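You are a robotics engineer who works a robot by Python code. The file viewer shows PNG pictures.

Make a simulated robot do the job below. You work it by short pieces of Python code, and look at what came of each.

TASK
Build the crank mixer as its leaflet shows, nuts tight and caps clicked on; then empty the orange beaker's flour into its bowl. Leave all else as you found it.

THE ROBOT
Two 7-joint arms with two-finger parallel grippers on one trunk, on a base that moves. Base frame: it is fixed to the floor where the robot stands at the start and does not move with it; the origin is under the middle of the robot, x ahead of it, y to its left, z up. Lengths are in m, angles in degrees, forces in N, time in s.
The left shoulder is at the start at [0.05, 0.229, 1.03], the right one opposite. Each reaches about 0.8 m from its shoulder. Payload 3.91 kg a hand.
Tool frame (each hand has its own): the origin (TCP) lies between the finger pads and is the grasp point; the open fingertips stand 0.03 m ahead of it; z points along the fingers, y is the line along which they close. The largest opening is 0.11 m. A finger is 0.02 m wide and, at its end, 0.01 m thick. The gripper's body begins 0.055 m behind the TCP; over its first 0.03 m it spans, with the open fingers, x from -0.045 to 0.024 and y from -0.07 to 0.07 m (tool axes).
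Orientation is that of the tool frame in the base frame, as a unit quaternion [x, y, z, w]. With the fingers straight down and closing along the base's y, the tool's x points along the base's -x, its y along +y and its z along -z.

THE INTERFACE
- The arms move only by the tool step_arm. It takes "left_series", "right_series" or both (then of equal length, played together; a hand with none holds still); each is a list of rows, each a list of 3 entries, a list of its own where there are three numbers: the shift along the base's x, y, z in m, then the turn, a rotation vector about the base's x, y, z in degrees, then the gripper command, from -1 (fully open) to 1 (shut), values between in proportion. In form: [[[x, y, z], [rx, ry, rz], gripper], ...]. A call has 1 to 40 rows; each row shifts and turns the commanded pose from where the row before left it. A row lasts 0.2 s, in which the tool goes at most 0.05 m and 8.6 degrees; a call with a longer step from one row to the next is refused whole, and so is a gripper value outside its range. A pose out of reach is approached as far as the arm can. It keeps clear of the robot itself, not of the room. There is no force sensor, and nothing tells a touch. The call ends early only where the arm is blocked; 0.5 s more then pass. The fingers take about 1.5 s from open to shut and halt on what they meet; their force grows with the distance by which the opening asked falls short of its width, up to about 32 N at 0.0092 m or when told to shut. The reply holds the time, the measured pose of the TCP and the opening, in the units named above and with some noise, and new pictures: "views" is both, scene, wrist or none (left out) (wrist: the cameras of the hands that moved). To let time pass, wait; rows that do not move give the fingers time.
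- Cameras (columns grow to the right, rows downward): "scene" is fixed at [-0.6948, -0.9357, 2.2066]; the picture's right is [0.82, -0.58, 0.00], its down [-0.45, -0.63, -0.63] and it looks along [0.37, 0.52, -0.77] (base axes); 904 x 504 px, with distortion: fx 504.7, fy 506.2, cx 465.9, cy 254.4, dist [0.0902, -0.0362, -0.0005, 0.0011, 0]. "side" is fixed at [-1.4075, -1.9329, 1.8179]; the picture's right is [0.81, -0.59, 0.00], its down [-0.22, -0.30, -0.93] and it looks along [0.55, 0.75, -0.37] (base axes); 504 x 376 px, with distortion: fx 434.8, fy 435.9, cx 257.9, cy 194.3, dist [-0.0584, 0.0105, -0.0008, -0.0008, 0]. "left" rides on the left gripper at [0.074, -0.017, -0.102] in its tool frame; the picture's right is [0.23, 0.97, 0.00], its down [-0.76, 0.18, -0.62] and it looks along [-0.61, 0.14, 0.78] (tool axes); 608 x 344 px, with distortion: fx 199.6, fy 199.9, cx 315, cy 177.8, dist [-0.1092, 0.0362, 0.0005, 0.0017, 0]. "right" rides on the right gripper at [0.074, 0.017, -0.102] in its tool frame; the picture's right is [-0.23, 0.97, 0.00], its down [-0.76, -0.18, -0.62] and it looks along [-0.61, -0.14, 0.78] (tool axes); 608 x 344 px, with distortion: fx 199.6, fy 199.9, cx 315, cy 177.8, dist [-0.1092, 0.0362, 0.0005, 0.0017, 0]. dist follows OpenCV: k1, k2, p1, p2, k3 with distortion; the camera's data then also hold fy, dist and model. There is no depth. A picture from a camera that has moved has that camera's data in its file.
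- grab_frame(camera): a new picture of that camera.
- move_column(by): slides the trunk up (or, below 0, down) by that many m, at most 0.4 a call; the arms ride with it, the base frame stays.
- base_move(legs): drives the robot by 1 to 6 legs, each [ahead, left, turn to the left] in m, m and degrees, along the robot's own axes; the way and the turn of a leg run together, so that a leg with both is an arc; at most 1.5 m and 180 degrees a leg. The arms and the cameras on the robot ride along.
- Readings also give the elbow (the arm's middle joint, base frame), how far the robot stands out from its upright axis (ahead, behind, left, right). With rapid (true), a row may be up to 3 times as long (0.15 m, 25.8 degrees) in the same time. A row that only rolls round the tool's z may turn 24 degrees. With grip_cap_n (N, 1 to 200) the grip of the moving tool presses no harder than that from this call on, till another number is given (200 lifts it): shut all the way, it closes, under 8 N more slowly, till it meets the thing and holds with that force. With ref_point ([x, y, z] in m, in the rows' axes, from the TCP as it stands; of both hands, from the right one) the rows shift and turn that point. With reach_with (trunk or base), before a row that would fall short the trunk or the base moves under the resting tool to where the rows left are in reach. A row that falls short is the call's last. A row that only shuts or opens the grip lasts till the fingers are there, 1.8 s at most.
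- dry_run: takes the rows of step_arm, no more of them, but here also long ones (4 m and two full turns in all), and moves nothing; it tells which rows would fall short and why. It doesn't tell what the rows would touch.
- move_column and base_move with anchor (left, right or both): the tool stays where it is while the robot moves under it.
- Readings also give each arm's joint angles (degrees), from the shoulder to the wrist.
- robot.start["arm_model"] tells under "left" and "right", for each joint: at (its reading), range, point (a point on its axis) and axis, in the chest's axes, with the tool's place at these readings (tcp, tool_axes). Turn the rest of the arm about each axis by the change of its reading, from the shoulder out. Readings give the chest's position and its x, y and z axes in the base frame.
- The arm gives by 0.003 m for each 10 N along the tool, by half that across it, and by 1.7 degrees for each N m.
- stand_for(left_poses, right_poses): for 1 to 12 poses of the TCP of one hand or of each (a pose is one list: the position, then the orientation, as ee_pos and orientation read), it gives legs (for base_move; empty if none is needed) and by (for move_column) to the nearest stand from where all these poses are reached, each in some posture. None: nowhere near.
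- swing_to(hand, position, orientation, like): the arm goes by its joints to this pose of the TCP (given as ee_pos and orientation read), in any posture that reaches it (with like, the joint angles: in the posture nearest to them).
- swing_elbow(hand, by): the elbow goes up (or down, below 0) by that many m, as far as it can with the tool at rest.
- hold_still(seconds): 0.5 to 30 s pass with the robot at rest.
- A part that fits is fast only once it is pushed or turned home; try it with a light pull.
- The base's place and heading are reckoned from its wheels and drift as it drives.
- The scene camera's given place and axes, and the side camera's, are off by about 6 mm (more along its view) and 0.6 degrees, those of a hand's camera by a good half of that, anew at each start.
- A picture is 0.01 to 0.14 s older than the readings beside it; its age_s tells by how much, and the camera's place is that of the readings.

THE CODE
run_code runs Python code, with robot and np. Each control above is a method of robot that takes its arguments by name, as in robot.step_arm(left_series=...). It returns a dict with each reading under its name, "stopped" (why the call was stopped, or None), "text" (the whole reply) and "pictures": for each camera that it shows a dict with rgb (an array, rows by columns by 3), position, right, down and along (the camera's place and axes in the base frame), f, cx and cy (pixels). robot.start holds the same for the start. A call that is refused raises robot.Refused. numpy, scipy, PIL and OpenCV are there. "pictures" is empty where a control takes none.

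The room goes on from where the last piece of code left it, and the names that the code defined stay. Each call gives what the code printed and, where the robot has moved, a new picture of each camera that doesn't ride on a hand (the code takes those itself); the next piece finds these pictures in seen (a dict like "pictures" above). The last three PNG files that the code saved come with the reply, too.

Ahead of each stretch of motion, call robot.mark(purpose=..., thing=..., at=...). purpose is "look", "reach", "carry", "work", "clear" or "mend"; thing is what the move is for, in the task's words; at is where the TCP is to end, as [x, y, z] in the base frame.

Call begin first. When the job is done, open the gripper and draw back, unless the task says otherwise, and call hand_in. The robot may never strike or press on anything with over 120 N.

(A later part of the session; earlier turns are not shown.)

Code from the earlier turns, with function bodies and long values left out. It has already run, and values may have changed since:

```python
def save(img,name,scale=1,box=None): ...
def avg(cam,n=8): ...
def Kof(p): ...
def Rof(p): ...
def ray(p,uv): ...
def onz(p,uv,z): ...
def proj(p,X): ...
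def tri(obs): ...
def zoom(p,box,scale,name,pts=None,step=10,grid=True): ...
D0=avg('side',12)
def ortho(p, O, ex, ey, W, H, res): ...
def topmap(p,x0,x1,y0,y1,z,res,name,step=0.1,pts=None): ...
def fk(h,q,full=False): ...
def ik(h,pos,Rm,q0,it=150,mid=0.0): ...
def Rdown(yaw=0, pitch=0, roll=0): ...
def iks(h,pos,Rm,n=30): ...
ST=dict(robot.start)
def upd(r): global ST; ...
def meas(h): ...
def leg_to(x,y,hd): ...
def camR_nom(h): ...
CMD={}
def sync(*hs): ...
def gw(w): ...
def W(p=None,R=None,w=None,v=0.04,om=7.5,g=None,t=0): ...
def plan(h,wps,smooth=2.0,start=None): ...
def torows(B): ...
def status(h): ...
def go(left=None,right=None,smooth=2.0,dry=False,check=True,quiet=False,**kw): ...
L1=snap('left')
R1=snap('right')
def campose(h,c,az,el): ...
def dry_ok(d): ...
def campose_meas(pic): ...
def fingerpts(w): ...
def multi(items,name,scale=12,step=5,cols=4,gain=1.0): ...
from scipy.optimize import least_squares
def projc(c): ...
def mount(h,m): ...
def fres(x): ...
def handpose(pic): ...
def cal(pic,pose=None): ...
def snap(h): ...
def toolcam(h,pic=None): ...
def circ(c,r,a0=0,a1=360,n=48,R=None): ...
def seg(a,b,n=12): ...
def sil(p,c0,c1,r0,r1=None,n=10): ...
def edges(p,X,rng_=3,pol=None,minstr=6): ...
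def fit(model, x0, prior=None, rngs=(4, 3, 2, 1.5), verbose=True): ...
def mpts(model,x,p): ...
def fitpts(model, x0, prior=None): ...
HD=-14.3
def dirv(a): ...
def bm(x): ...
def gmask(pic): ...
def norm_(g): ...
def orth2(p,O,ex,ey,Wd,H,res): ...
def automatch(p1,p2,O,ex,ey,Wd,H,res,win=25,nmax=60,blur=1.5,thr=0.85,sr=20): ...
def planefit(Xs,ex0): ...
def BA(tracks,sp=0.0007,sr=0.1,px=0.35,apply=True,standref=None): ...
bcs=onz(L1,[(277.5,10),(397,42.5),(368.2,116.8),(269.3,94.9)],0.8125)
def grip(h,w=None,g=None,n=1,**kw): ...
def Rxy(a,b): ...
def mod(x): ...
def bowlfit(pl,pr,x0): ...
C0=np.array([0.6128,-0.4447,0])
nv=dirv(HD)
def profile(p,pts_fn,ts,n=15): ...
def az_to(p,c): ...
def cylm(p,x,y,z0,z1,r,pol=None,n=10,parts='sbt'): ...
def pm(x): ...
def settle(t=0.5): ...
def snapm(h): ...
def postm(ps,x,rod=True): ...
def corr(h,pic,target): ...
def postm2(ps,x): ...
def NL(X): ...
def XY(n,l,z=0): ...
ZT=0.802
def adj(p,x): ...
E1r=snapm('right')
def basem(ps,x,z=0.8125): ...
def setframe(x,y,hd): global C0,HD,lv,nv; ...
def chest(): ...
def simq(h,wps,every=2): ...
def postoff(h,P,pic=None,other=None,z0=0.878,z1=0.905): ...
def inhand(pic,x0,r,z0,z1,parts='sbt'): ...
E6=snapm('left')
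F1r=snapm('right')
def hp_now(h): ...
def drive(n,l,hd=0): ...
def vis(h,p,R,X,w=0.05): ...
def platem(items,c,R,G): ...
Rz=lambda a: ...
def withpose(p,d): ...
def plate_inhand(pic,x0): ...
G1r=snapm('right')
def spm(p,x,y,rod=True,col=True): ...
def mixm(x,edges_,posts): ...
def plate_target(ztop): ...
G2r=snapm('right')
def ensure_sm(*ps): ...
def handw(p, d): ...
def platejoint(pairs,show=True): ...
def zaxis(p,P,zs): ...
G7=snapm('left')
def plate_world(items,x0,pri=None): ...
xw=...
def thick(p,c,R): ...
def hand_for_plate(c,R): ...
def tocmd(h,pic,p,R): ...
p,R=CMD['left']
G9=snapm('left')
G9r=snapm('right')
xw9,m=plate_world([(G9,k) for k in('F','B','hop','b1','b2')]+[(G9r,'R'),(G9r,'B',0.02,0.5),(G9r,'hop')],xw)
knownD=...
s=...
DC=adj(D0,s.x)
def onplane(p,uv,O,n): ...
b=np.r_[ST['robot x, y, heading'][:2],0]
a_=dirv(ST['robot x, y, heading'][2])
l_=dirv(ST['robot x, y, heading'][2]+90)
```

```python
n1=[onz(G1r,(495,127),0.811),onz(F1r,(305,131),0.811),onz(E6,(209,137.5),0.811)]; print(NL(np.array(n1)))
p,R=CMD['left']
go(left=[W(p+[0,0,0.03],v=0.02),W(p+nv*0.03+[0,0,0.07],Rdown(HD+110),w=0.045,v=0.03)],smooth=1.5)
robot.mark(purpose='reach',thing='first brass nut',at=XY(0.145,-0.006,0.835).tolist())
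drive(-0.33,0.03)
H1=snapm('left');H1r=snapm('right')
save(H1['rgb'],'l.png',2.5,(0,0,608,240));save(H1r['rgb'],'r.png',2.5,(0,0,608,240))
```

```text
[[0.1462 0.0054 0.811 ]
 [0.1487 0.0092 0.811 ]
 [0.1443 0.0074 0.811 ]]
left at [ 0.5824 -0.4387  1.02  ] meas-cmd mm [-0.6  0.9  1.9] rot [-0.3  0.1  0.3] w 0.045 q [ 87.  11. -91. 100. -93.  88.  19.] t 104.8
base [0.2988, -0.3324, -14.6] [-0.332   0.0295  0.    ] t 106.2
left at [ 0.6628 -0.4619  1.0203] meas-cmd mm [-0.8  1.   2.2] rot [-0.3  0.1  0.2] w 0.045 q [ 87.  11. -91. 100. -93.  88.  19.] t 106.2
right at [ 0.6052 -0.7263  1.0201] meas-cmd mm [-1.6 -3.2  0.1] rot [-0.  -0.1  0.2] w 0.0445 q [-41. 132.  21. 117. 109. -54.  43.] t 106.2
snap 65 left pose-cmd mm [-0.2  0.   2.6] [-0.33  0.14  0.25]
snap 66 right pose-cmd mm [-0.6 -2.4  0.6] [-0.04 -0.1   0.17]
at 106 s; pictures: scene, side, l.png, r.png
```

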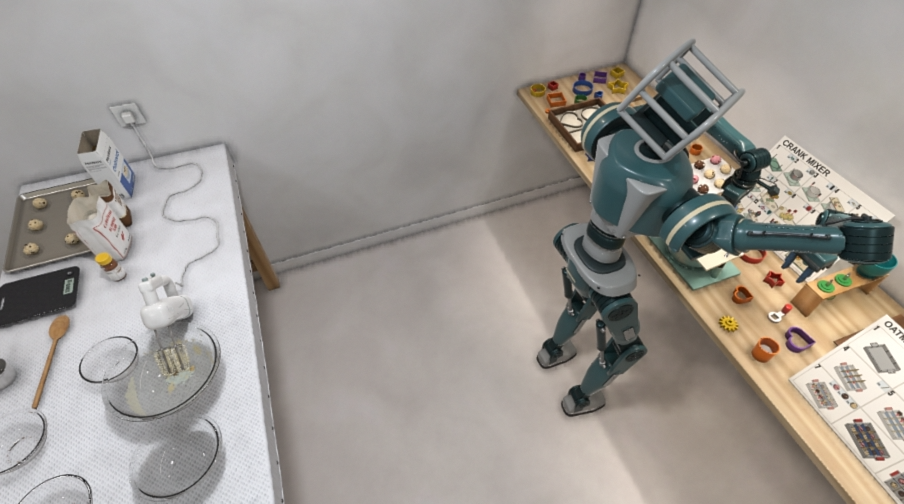

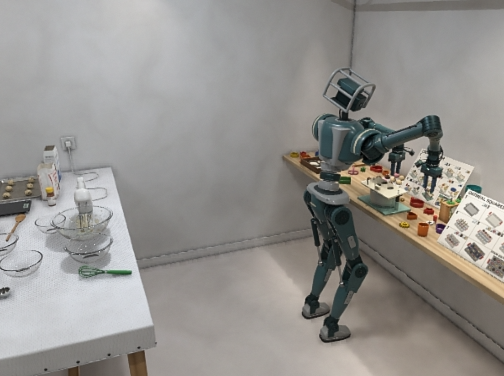

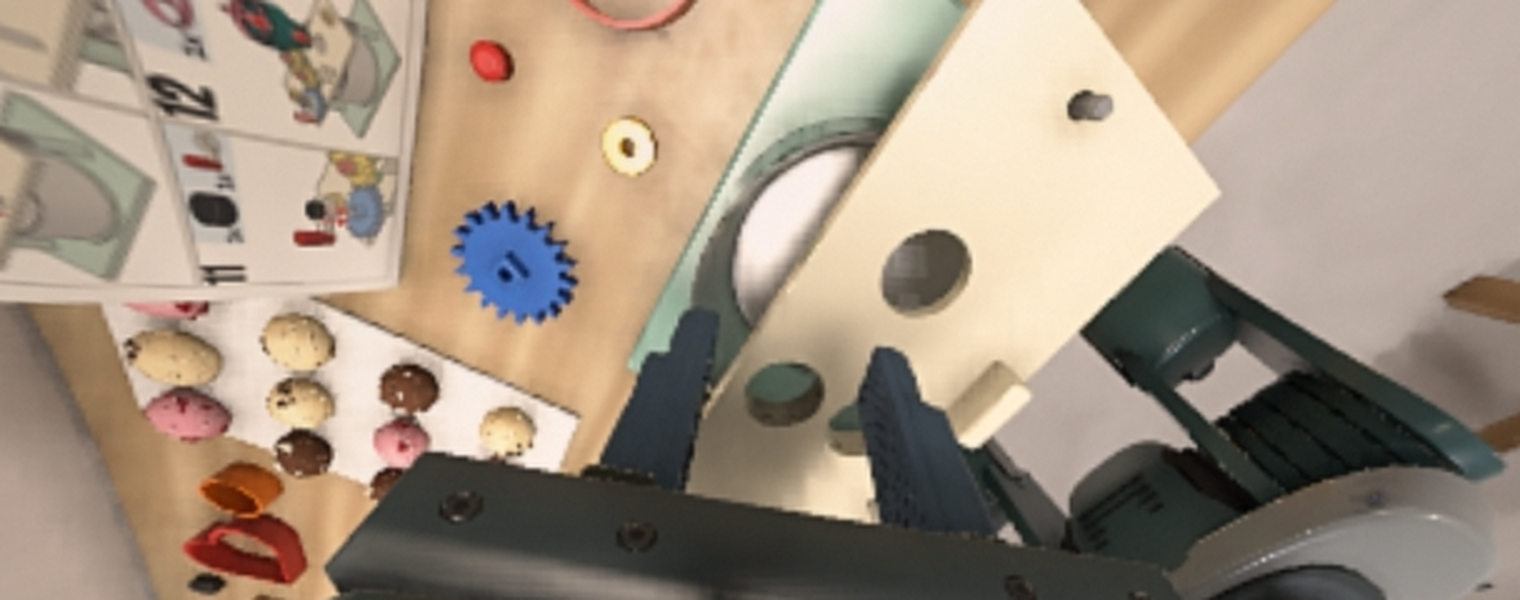

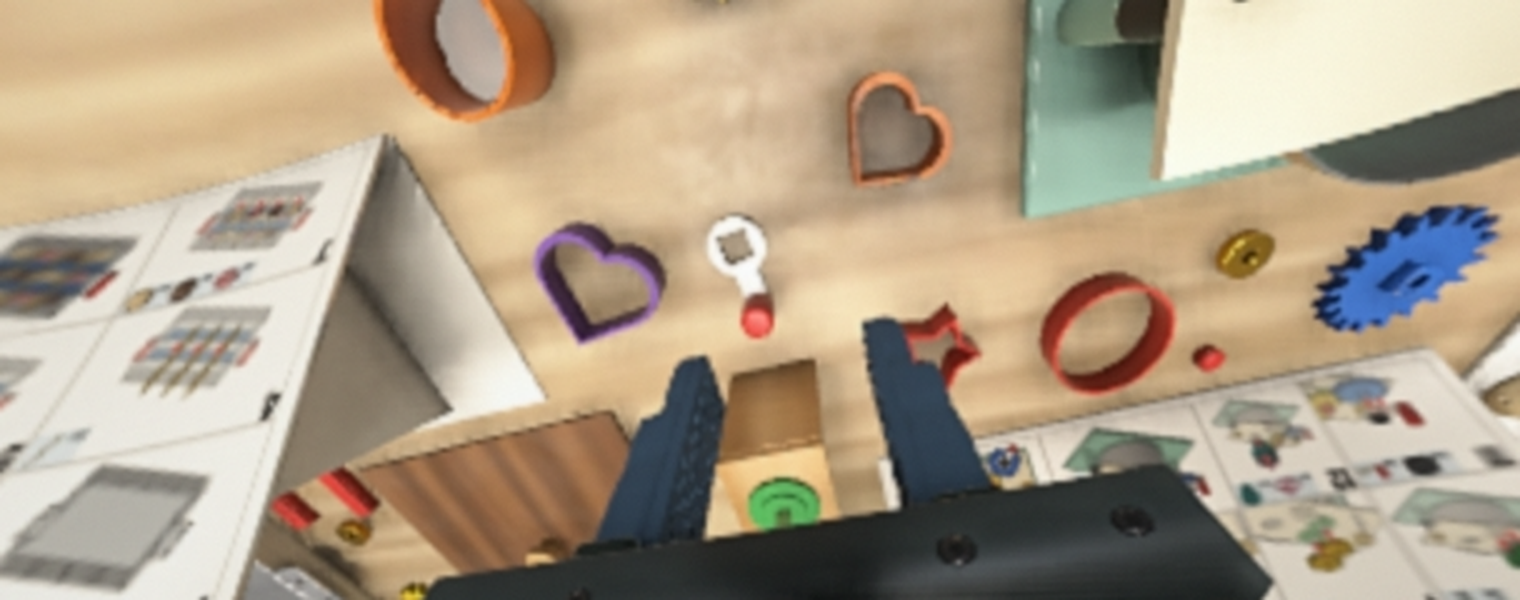

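```python
def rodm(p,x,y,z0=0.924,z1=0.9365,r=0.0037):
    a=az_to(p,[x,y,0]); return [(p,s_) for s_ in sil(p,[x,y,z0],[x,y,z1-0.002],r,n=6)]+[(p,circ([x,y,z1],r,a+125,a+235,7))]
ps=[(H1,'B',0.35,0.9),(H1r,'R',0.6,0.97),(H1r,'B',0.03,0.3)]
def m(x):
    P=np.array([x[0],x[1],0])-0.118*dirv(x[2]+90); return basem(ps,x)+rodm(H1,P[0],P[1])+cylm(H1r,P[0],P[1],0.8156,0.868,0.0104,parts='b')
xb=fit(m,[C0[0],C0[1],HD],[.02,.02,2],(5,4,3,2,1.5)); setframe(*xb)
n0=onz(H1,(252,58.5),0.812); print(NL(n0))
def nutm(ps,x): return sum([cylm(p,x[0],x[1],x[2],x[3],x[4],parts='bt',n=14) for p in ps],[])
xn=fit(lambda x:nutm([H1,H1r],x),[n0[0],n0[1],ZT,0.812,0.014],[.005,.005,.001,.003,.002],(3,2,1.5))
go(left=[W(np.r_[xn[:2],0.98]-nv*0.02,Rdown(HD+165),v=0.035),W(np.r_[xn[:2],0.90],Rdown(HD+180),v=0.025)])
H2=snapm('left')
xn=fit(lambda x:nutm([H1,H1r,H2],x),xn,[.005,.005,.001,.003,.002],(3,2,1.5))
save(H2['rgb'],'l.png',2.5,(0,0,608,240))
zoom(H2,(285,85,345,135),14,'a.png',mpts(lambda x:nutm([H2],x),xn,H2),step=5)
```

```text
fit [  0.6141  -0.442  -13.9311] sd mm [ 0.15  0.1  79.74] n 85 med px 0.24
[0.1463 0.0071 0.812 ]
fit [ 0.7598 -0.4691  0.8007  0.8135  0.0129] sd mm [0.24 0.24 0.52 0.59 0.2 ] n 56 med px 0.24
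left at [ 0.7579 -0.4705  0.9035] meas-cmd mm [-1.9 -1.4  3.5] rot [-0.4 -0.3  0.3] w 0.045 q [  75.    8.  -96.   74. -102.   78.   69.] t 109.1
snap 67 left pose-cmd mm [-1.8 -1.4  3.1] [-0.36 -0.3   0.28]
fit [ 0.7586 -0.4699  0.8025  0.8146  0.0138] sd mm [0.12 0.15 0.46 0.41 0.16] n 84 med px 0.29
at 109 s; pictures: scene, side, l.png, a.png
```

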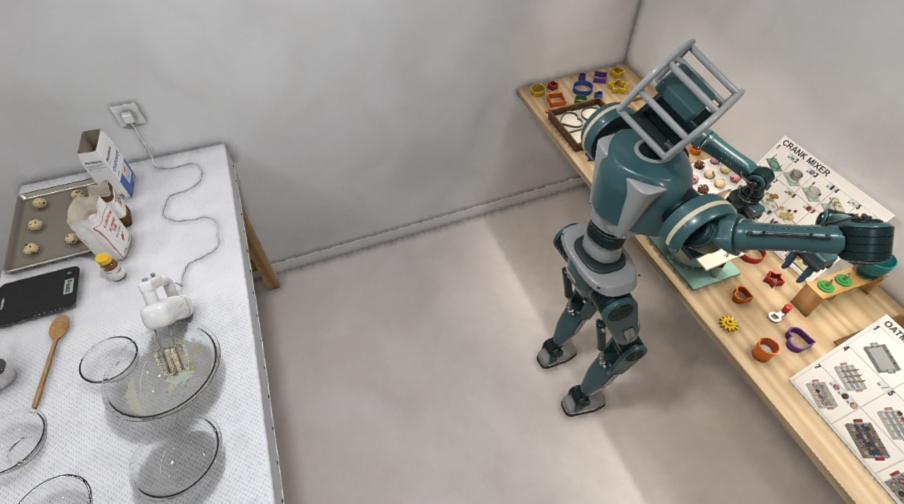

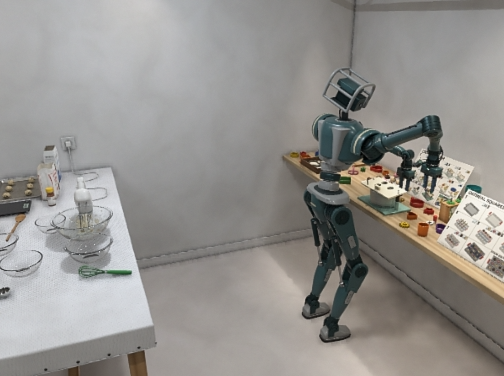

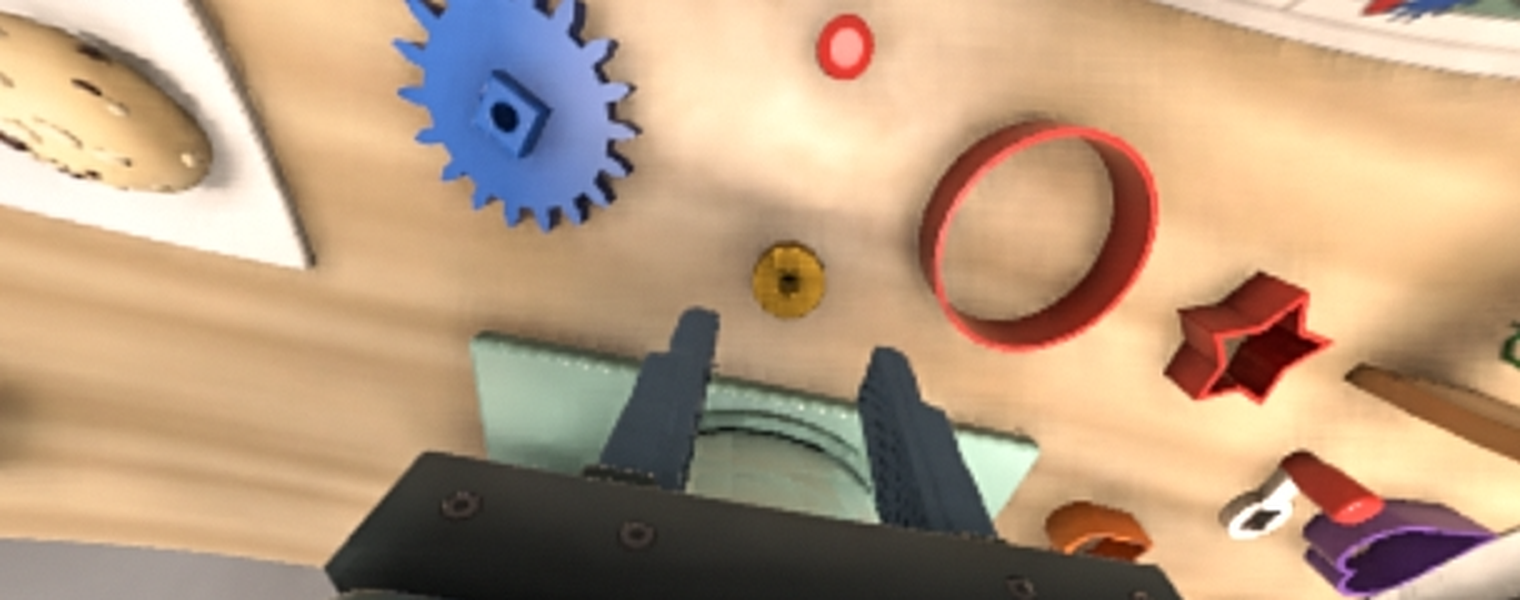

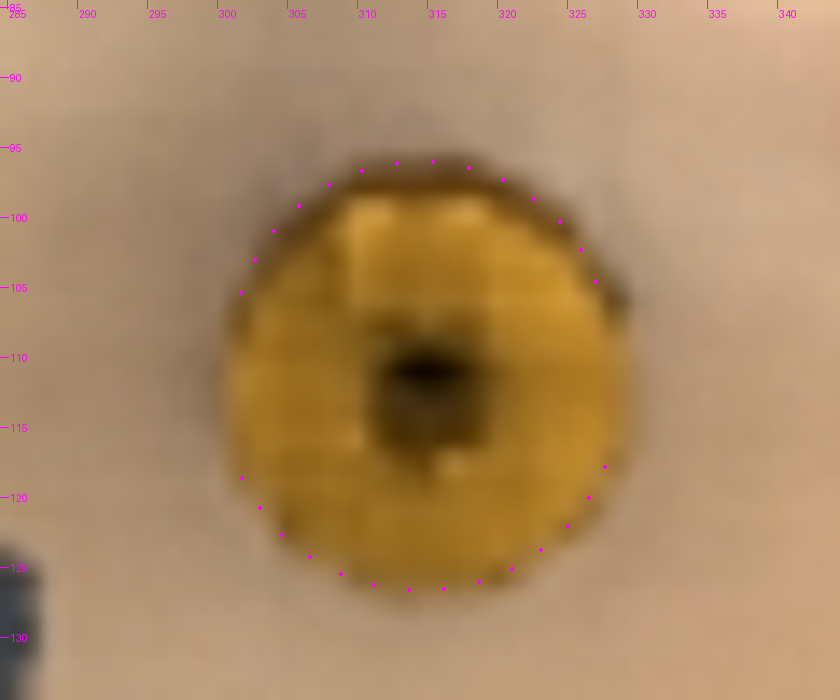

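```python
p1,R1_=tocmd('left',H2,np.r_[xn[:2],0.8355],Rdown(HD+180))
go(left=[W(p1+[0,0,0.012],R1_,w=0.04,v=0.02),W(p1,v=0.005)],smooth=1.5)
H3=snapm('left')
xn2=fit(lambda x:nutm([H3],[x[0],x[1],0.802,0.8138,0.0138]),xn[:2],[.005,.005],(4,3,2,1.5))
hp,hR=handpose(H3); print('in tool',(np.r_[xn2,0.802]-hp)@hR*1000,hp)
zoom(H3,(270,105,360,175),10,'a.png',mpts(lambda x:nutm([H3],[x[0],x[1],0.802,0.8138,0.0138]),xn2,H3),step=5)
```

```text
left at [ 0.7586 -0.4684  0.8346] meas-cmd mm [-1.8  0.1  2.2] rot [-0.4 -0.1  0.4] w 0.0397 q [  69.    4.  -99.   65. -105.   72.   65.] t 110.9
snap 68 left pose-cmd mm [-1.3  0.1  2. ] [-0.41 -0.1   0.48]
fit [ 0.7582 -0.4697] sd mm [0.11 0.16] n 26 med px 0.24
in tool [-0.4514  1.4128 32.4098] [ 0.759  -0.4684  0.8344]
at 111 s; pictures: scene, side, a.png
```

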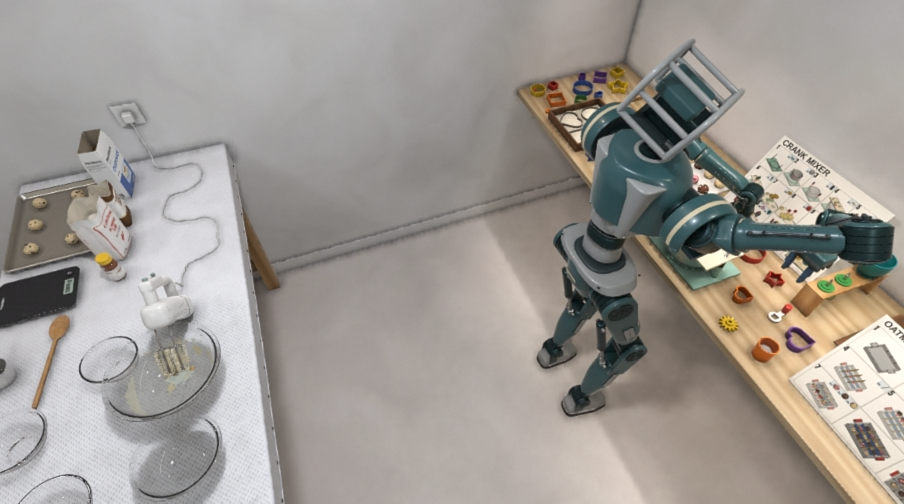

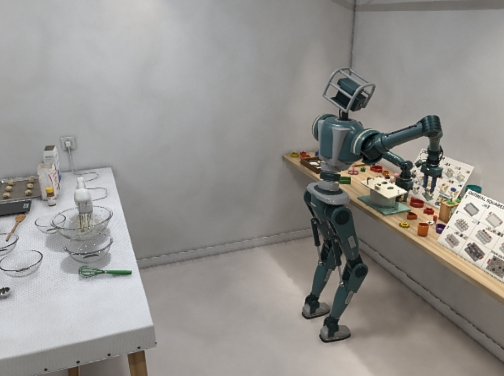

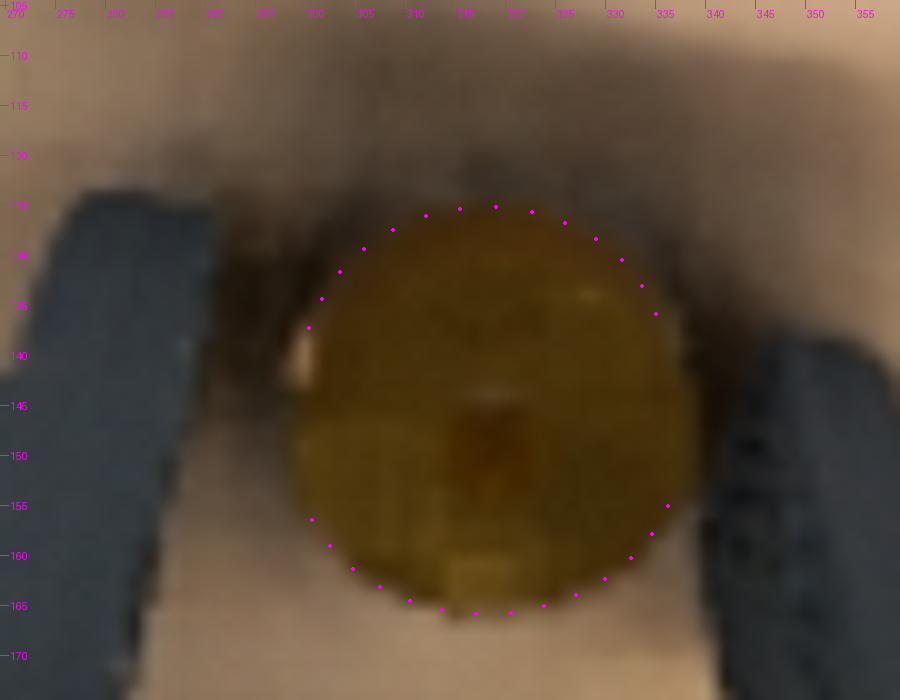

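```python
grip('left',g=1)
NB=0.0324
PLp=XY(0,0.118,0.9366)
robot.mark(purpose='carry',thing='first brass nut',at=(PLp+[0,0,NB]).tolist())
p,R=CMD['left']
def cmdpose(h,pic,p,psi): return tocmd(h,pic,np.array(p,float),Rdown(HD+psi))
go(left=[W(p+[0,0,0.09],v=0.025),W(*cmdpose('left',H3,XY(0.11,0.04,1.0),205),v=0.03),W(*cmdpose('left',H3,PLp+[0,0,NB+0.055],252),v=0.03),W(*cmdpose('left',H3,PLp+[0,0,NB+0.045],255),v=0.007)])
H4=snapm('left')
xh_,pp=inhand(H4,[-0.0004,0],0.0138,NB,NB-0.0118,parts='bt')
zoom(H4,(220,20,420,190),6.5,'a.png',np.vstack([pp,proj(H4,circ(PLp,0.0037,n=12))]))
```

```text
left at [ 0.7586 -0.4685  0.8345] meas-cmd mm [-1.8  0.   2.1] rot [-0.4 -0.1  0.4] w 0.0268 q [  69.    4.  -99.   65. -105.   72.   65.] t 111.7
left at [ 0.6432 -0.3258  1.0137] meas-cmd mm [-0.6  1.7  1.7] rot [0.3 0.  0.1] w 0.0268 q [ 81.  36. -87. 126. -97.  92. 165.] t 115.4
snap 69 left pose-cmd mm [-0.9  1.1  1.9] [0.3  0.02 0.1 ]
fit [-0.0005  0.0002] sd mm [0.11 0.15] n 24 med px 0.25
at 115 s; pictures: scene, side, a.png
```

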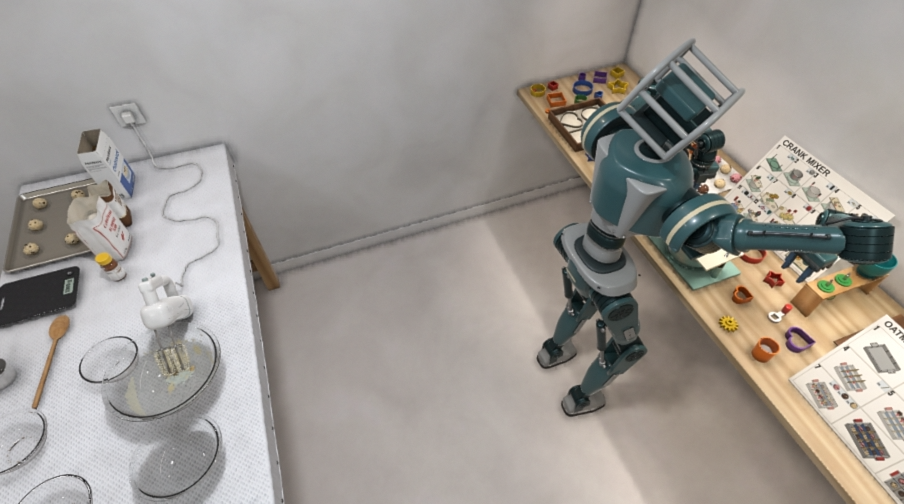

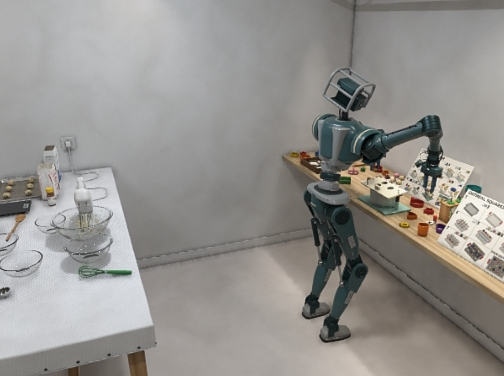

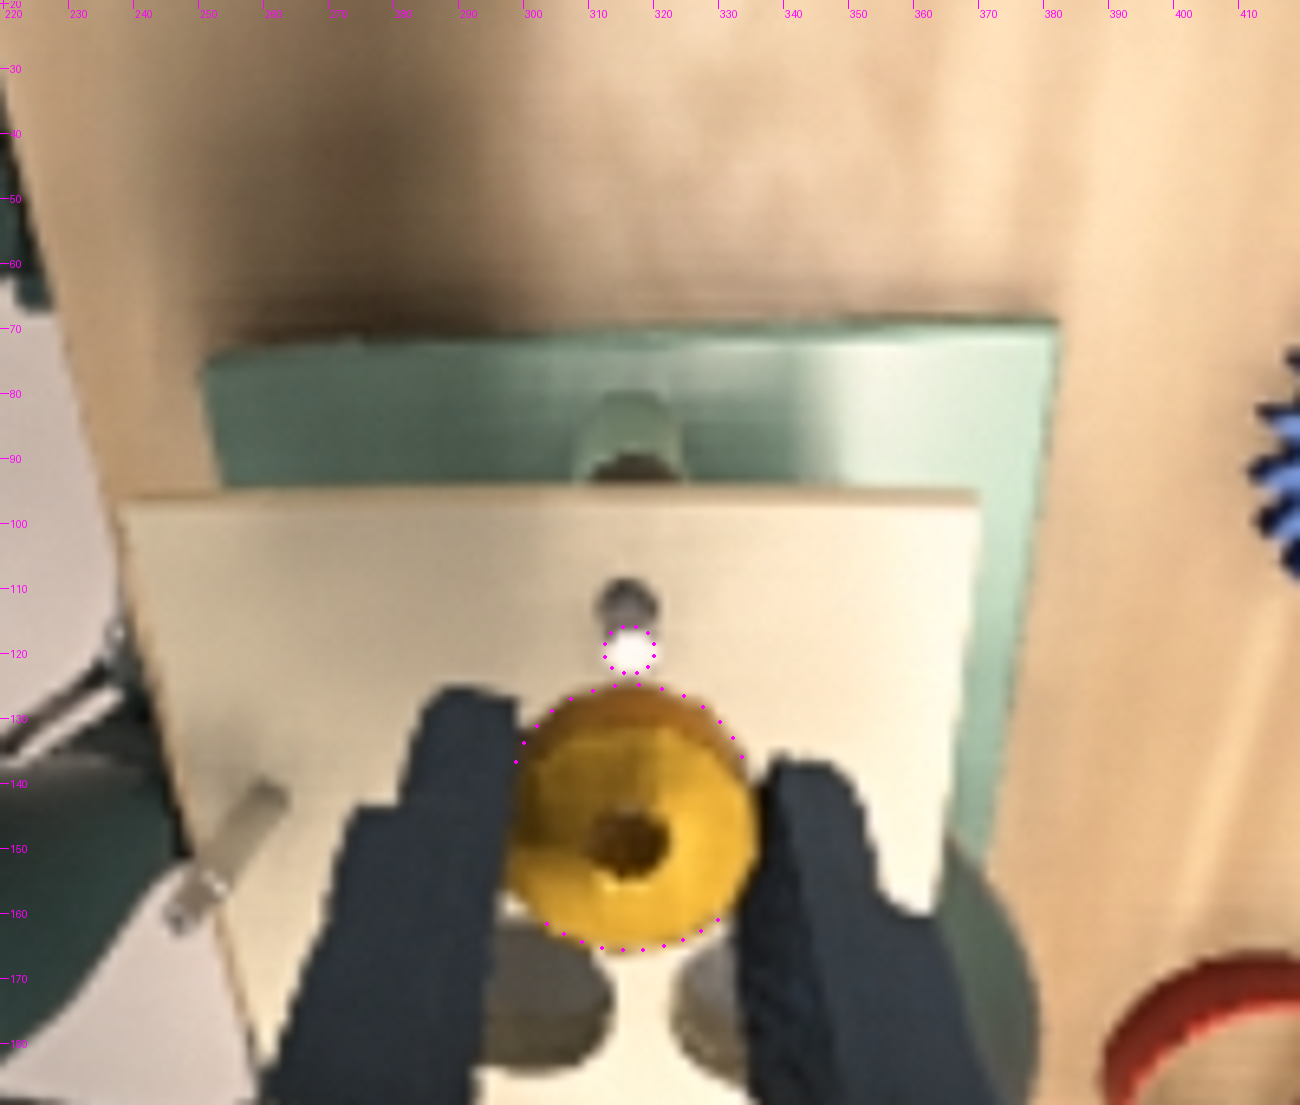

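```python
def colm(p,x,y): return cylm(p,x,y,0.8156,0.868,0.0104,parts='b',n=14)
xt=fit(lambda x:[(H4,circ([x[0],x[1],0.9366],x[2],n=16))],[PLp[0],PLp[1],0.0037],[.002,.002,.001],(2,1.5,1.5))
xc=fit(lambda x:colm(H4,x[0],x[1]),PLp[:2],[.002,.002],(2,1.5,1.5))
PLp=np.r_[xt[:2],0.9366]; dcol=xc-xt[:2]
Rn=Rdown(HD+255)
p1,R1_=tocmd('left',H4,PLp+[0,0,0.004]-Rn@np.r_[xh_,NB],Rn)
go(left=[W(p1+[0,0,0.008],R1_,v=0.015),W(p1,v=0.004)],smooth=1)
H5=snapm('left')
xc=fit(lambda x:colm(H5,x[0],x[1]),PLp[:2],[.002,.002],(3,2,1.5,1.5))
hp,hR=handpose(H5); nb=hp+hR@np.r_[xh_,NB]; print('need by column',(xc-dcol-nb[:2])*1000,'by readings',(PLp-nb)*1000,'tilt',hR[:2,2])
zoom(H5,(270,70,370,180),7,'a.png',mpts(lambda x:colm(H5,x[0],x[1]),xc,H5))
```

```text
fit [ 0.6426 -0.3281  0.0034] sd mm [0.18 0.17 0.12] n 16 med px 0.12
fit [ 0.6427 -0.3272] sd mm [0.37 0.27] n 11 med px 0.1
left at [ 0.6419 -0.327   0.9736] meas-cmd mm [-1.7  1.6  2.5] rot [ 0.1 -0.2  0.1] w 0.0268 q [  77.   36.  -90.  125. -104.   89.  165.] t 117.0
snap 70 left pose-cmd mm [-1.9  1.4  2.4] [ 0.08 -0.27  0.16]
fit [ 0.6421 -0.3259] sd mm [0.3  0.22] n 13 med px 0.21
need by column [0.2027 1.1215] by readings [ 0.817  -0.2127 -4.5184] tilt [ 0.0051 -0.0037]
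at 117 s; pictures: scene, side, a.png
```

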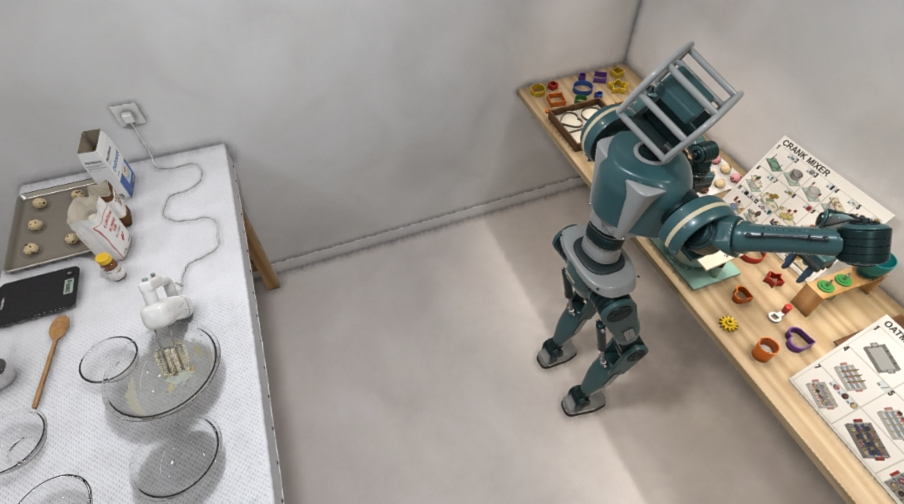

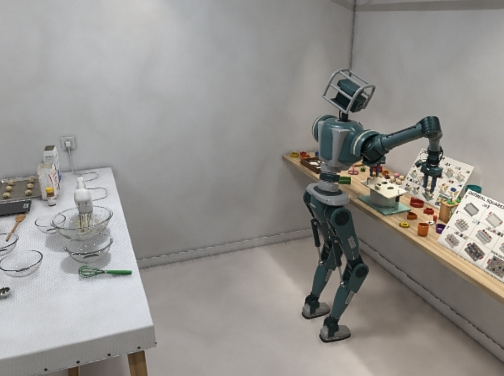

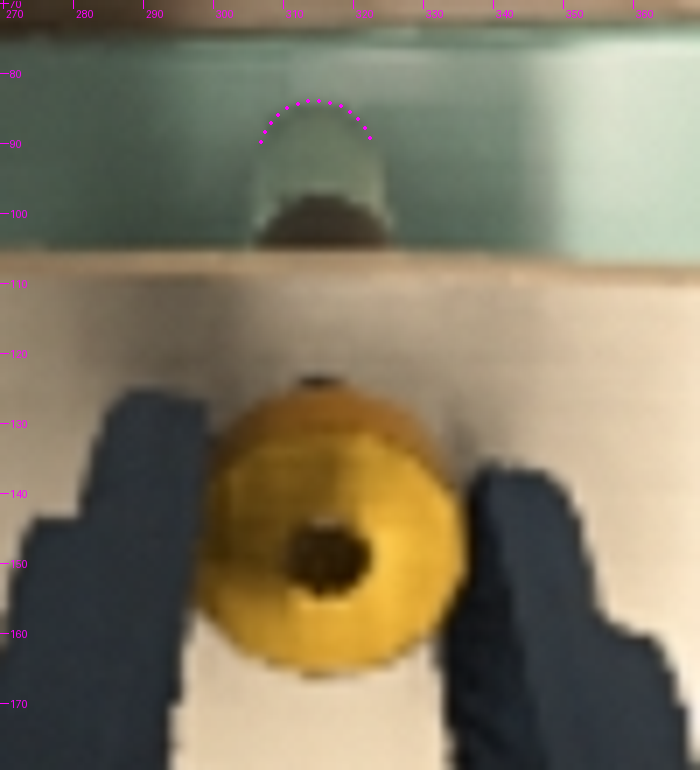

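```python
p,R=CMD['left']
go(left=[W(p+[0.0006,0.0004,-0.008],v=0.0025)],smooth=0.5)
H6=snapm('left')
xh2,pp=inhand(H6,xh_,0.0138,NB,NB-0.0118,parts='bt')
print('nut bottom z',handpose(H6)[0][2]-NB)
zoom(H6,(270,70,370,180),7,'a.png',pp)
```

```text
left at [ 0.6433 -0.326   0.9669] meas-cmd mm [-0.9  2.2  3.8] rot [ 0.1 -0.2  0.1] w 0.0268 q [  76.   36.  -91.  125. -105.   89.  165.] t 118.2
snap 71 left pose-cmd mm [-1.4  1.5  3.5] [ 0.08 -0.27  0.2 ]
fit [-0.001  -0.0002] sd mm [0.12 0.17] n 24 med px 0.29
nut bottom z 0.9341248838714737
at 118 s; pictures: scene, side, a.png
```

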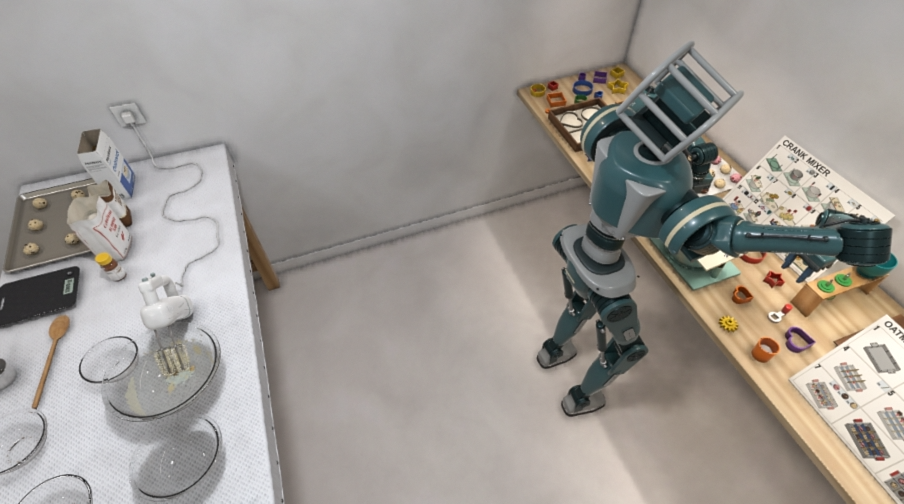

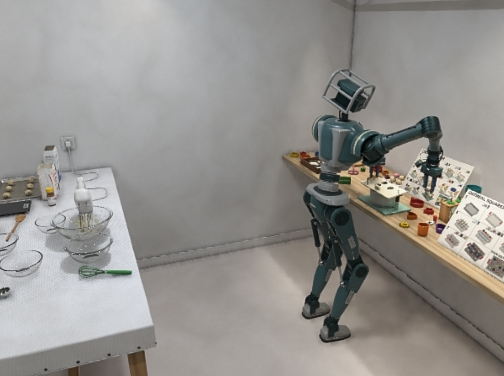

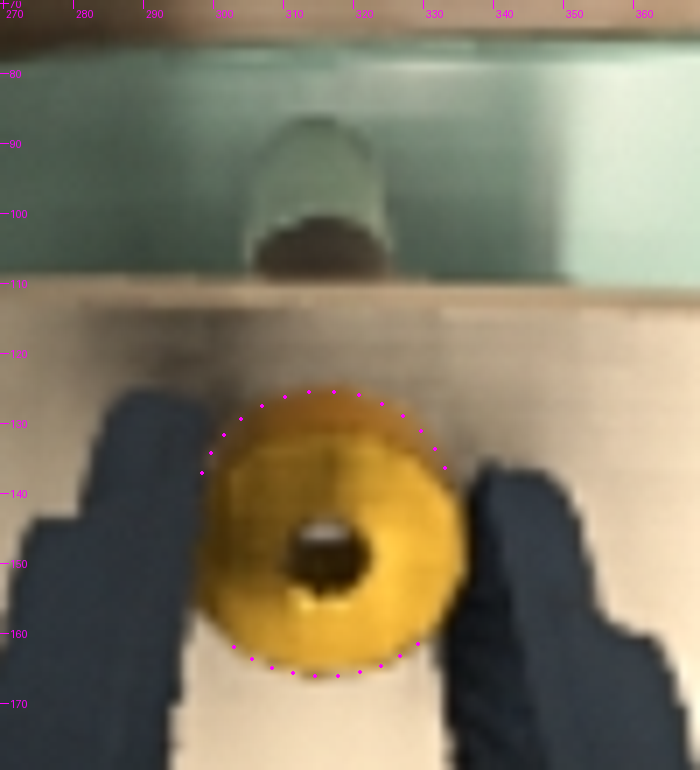

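```python
p,R=CMD['left']
go(left=[W(p+[0,0,-0.003],v=0.002)],smooth=0.5)
H7=snapm('left')
print('nut bottom z',handpose(H7)[0][2]-NB)
zoom(H7,(270,70,370,180),6,'a.png')
```

```text
left at [ 0.6428 -0.3271  0.9639] meas-cmd mm [-1.4  1.1  3.8] rot [ 0.1 -0.2  0.1] w 0.0268 q [  76.   36.  -91.  125. -105.   89.  165.] t 118.9
snap 72 left pose-cmd mm [-1.4  0.8  3.5] [ 0.06 -0.28  0.14]
nut bottom z 0.9311919054130999
at 119 s; pictures: scene, side, a.png
```

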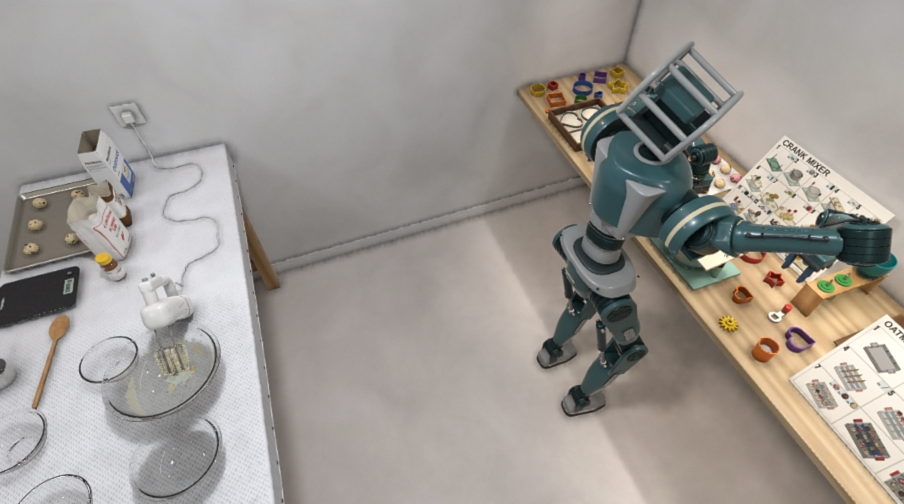

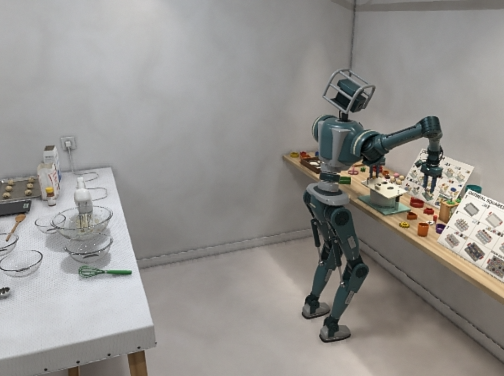

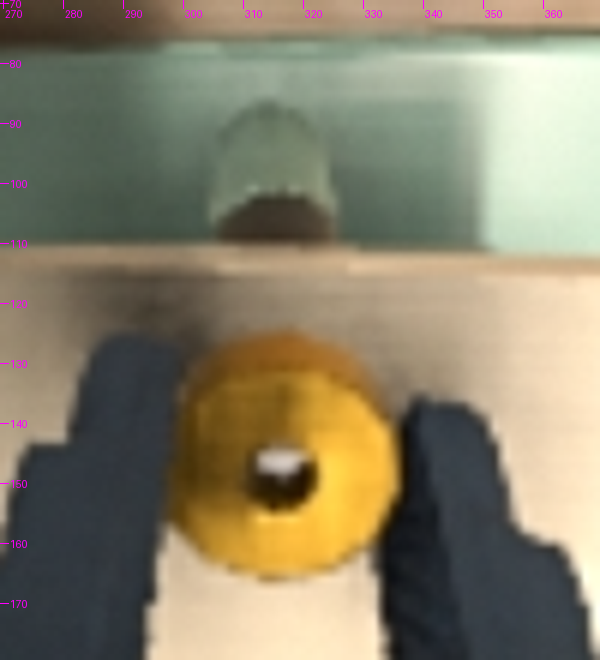

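```python
p,R=CMD['left']
go(left=[W(p+[0,0,-0.006],v=0.002)],smooth=0.5)
H8=snapm('left')
print('nut bottom z',handpose(H8)[0][2]-NB)
zoom(H8,(220,20,420,190),4,'a.png')
```

```text
left at [ 0.6421 -0.3272  0.9606] meas-cmd mm [-2.1  1.   6.5] rot [ 0.3 -0.4  0.4] w 0.0268 q [  76.   36.  -92.  124. -106.   88.  165.] t 119.9
snap 73 left pose-cmd mm [-2.4  1.2  5.3] [ 0.32 -0.4   0.28]
nut bottom z 0.926984317538692
at 120 s; pictures: scene, side, a.png
```

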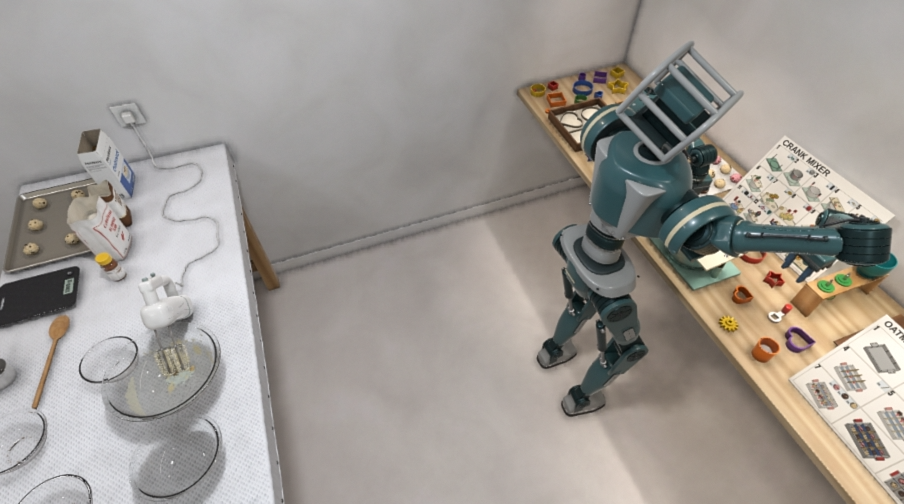

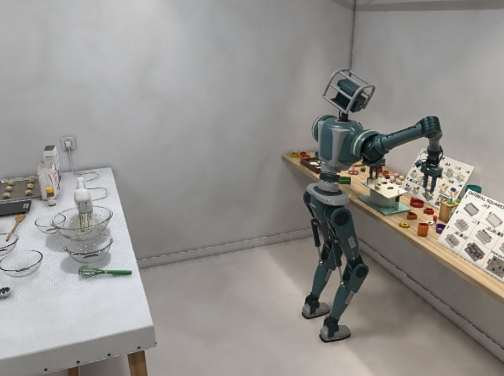

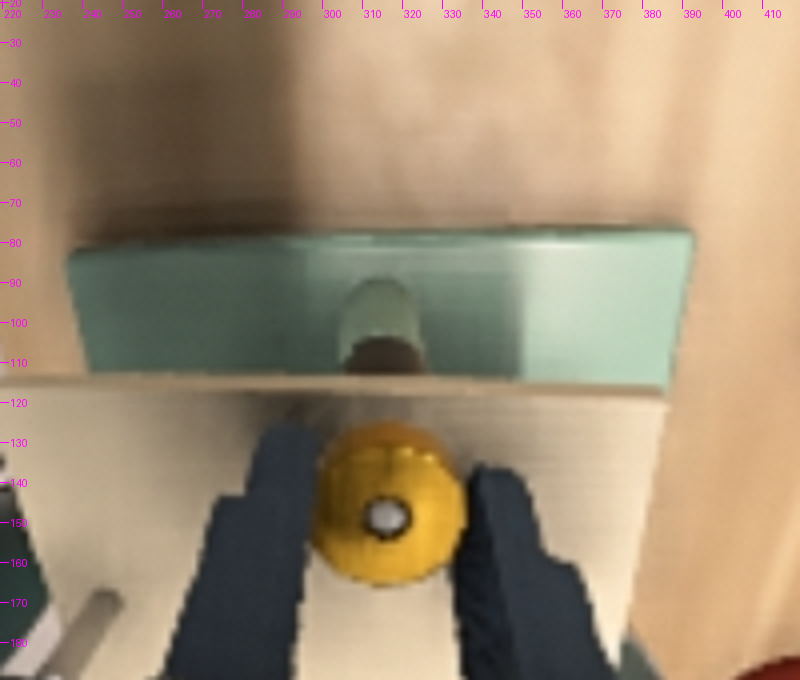

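```python
def turn(h,deg,dz=0.0,dxy=(0,0),om=8.0):
    p,R=CMD[h]; n=max(1,int(np.ceil(abs(deg)/60)))
    return go(**{h:[W(p+np.r_[dxy,dz]*(k+1)/n,Rz(deg*(k+1)/n)@R,om=om) for k in range(n)]},smooth=1)
def psi_of(h): R=meas(h)[1]; return (np.degrees(np.arctan2(-R[1,0],-R[0,0]))-HD)
robot.mark(purpose='work',thing='first brass nut',at=(PLp[:2].tolist()+[0.9195+NB]))
turn('left',-120,dz=-0.001)
H9=snapm('left');H9r=snapm('right')
print('nut bottom z',handpose(H9)[0][2]-NB)
zoom(H9,(170,20,470,200),4,'a.png',step=20)
```

```text
left at [ 0.6435 -0.3264  0.9583] meas-cmd mm [-0.7  1.8  5.2] rot [-0.4 -0.5  0.5] w 0.0268 q [  84.   35. -100.  124. -102.   81.   47.] t 123.7
snap 74 left pose-cmd mm [-0.4  1.3  5.5] [-0.47 -0.44  0.49]
snap 75 right pose-cmd mm [ 0.1 -3.1  0.8] [-0.04 -0.13  0.16]
nut bottom z 0.9261553079449353
at 124 s; pictures: scene, side, a.png
```

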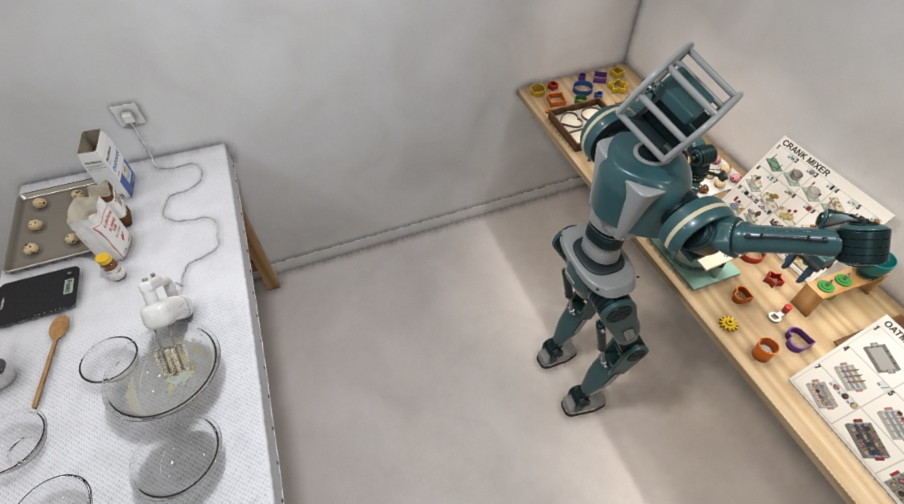

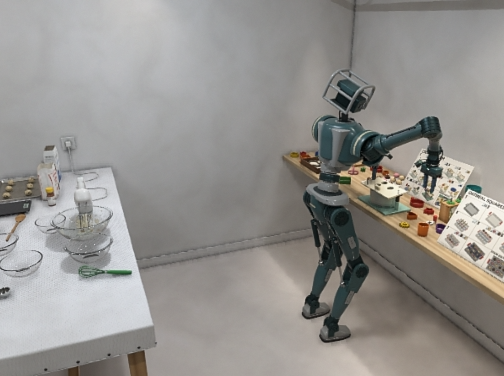

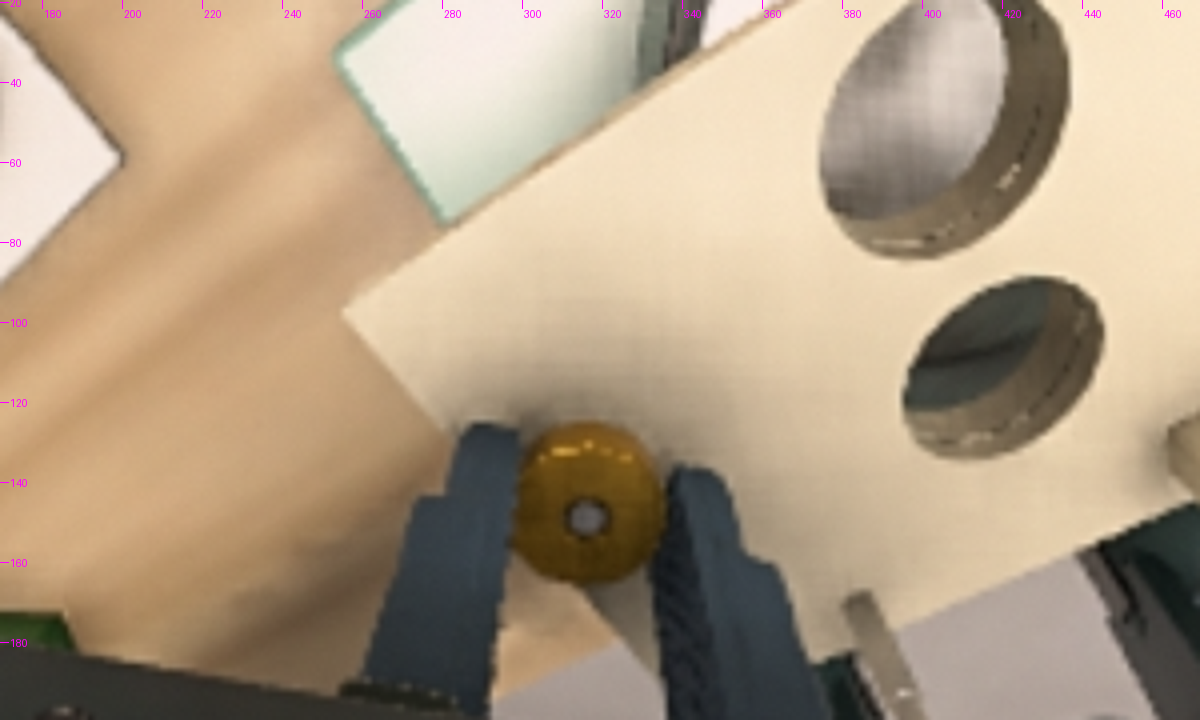

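```python
turn('left',-205,dz=-0.0017)
H10=snapm('left')
print('nut bottom z',handpose(H10)[0][2]-NB)
multi([(p,(303,136,329,162)) for p in(H7,H8,H9,H10)],'a.png',14,gain=1.3)
zoom(H10,(170,20,470,200),4,'b.png',step=20)
```

```text
left at [ 0.6417 -0.3257  0.9579] meas-cmd mm [-2.5  2.5  6.5] rot [0.3 0.1 0.4] w 0.0268 q [  94.   32. -112.  124.  -98.   72. -157.] t 129.4
snap 76 left pose-cmd mm [-2.1  1.8  7.1] [0.34 0.08 0.43]
nut bottom z 0.9260444118070134
at 129 s; pictures: scene, side, a.png, b.png
```

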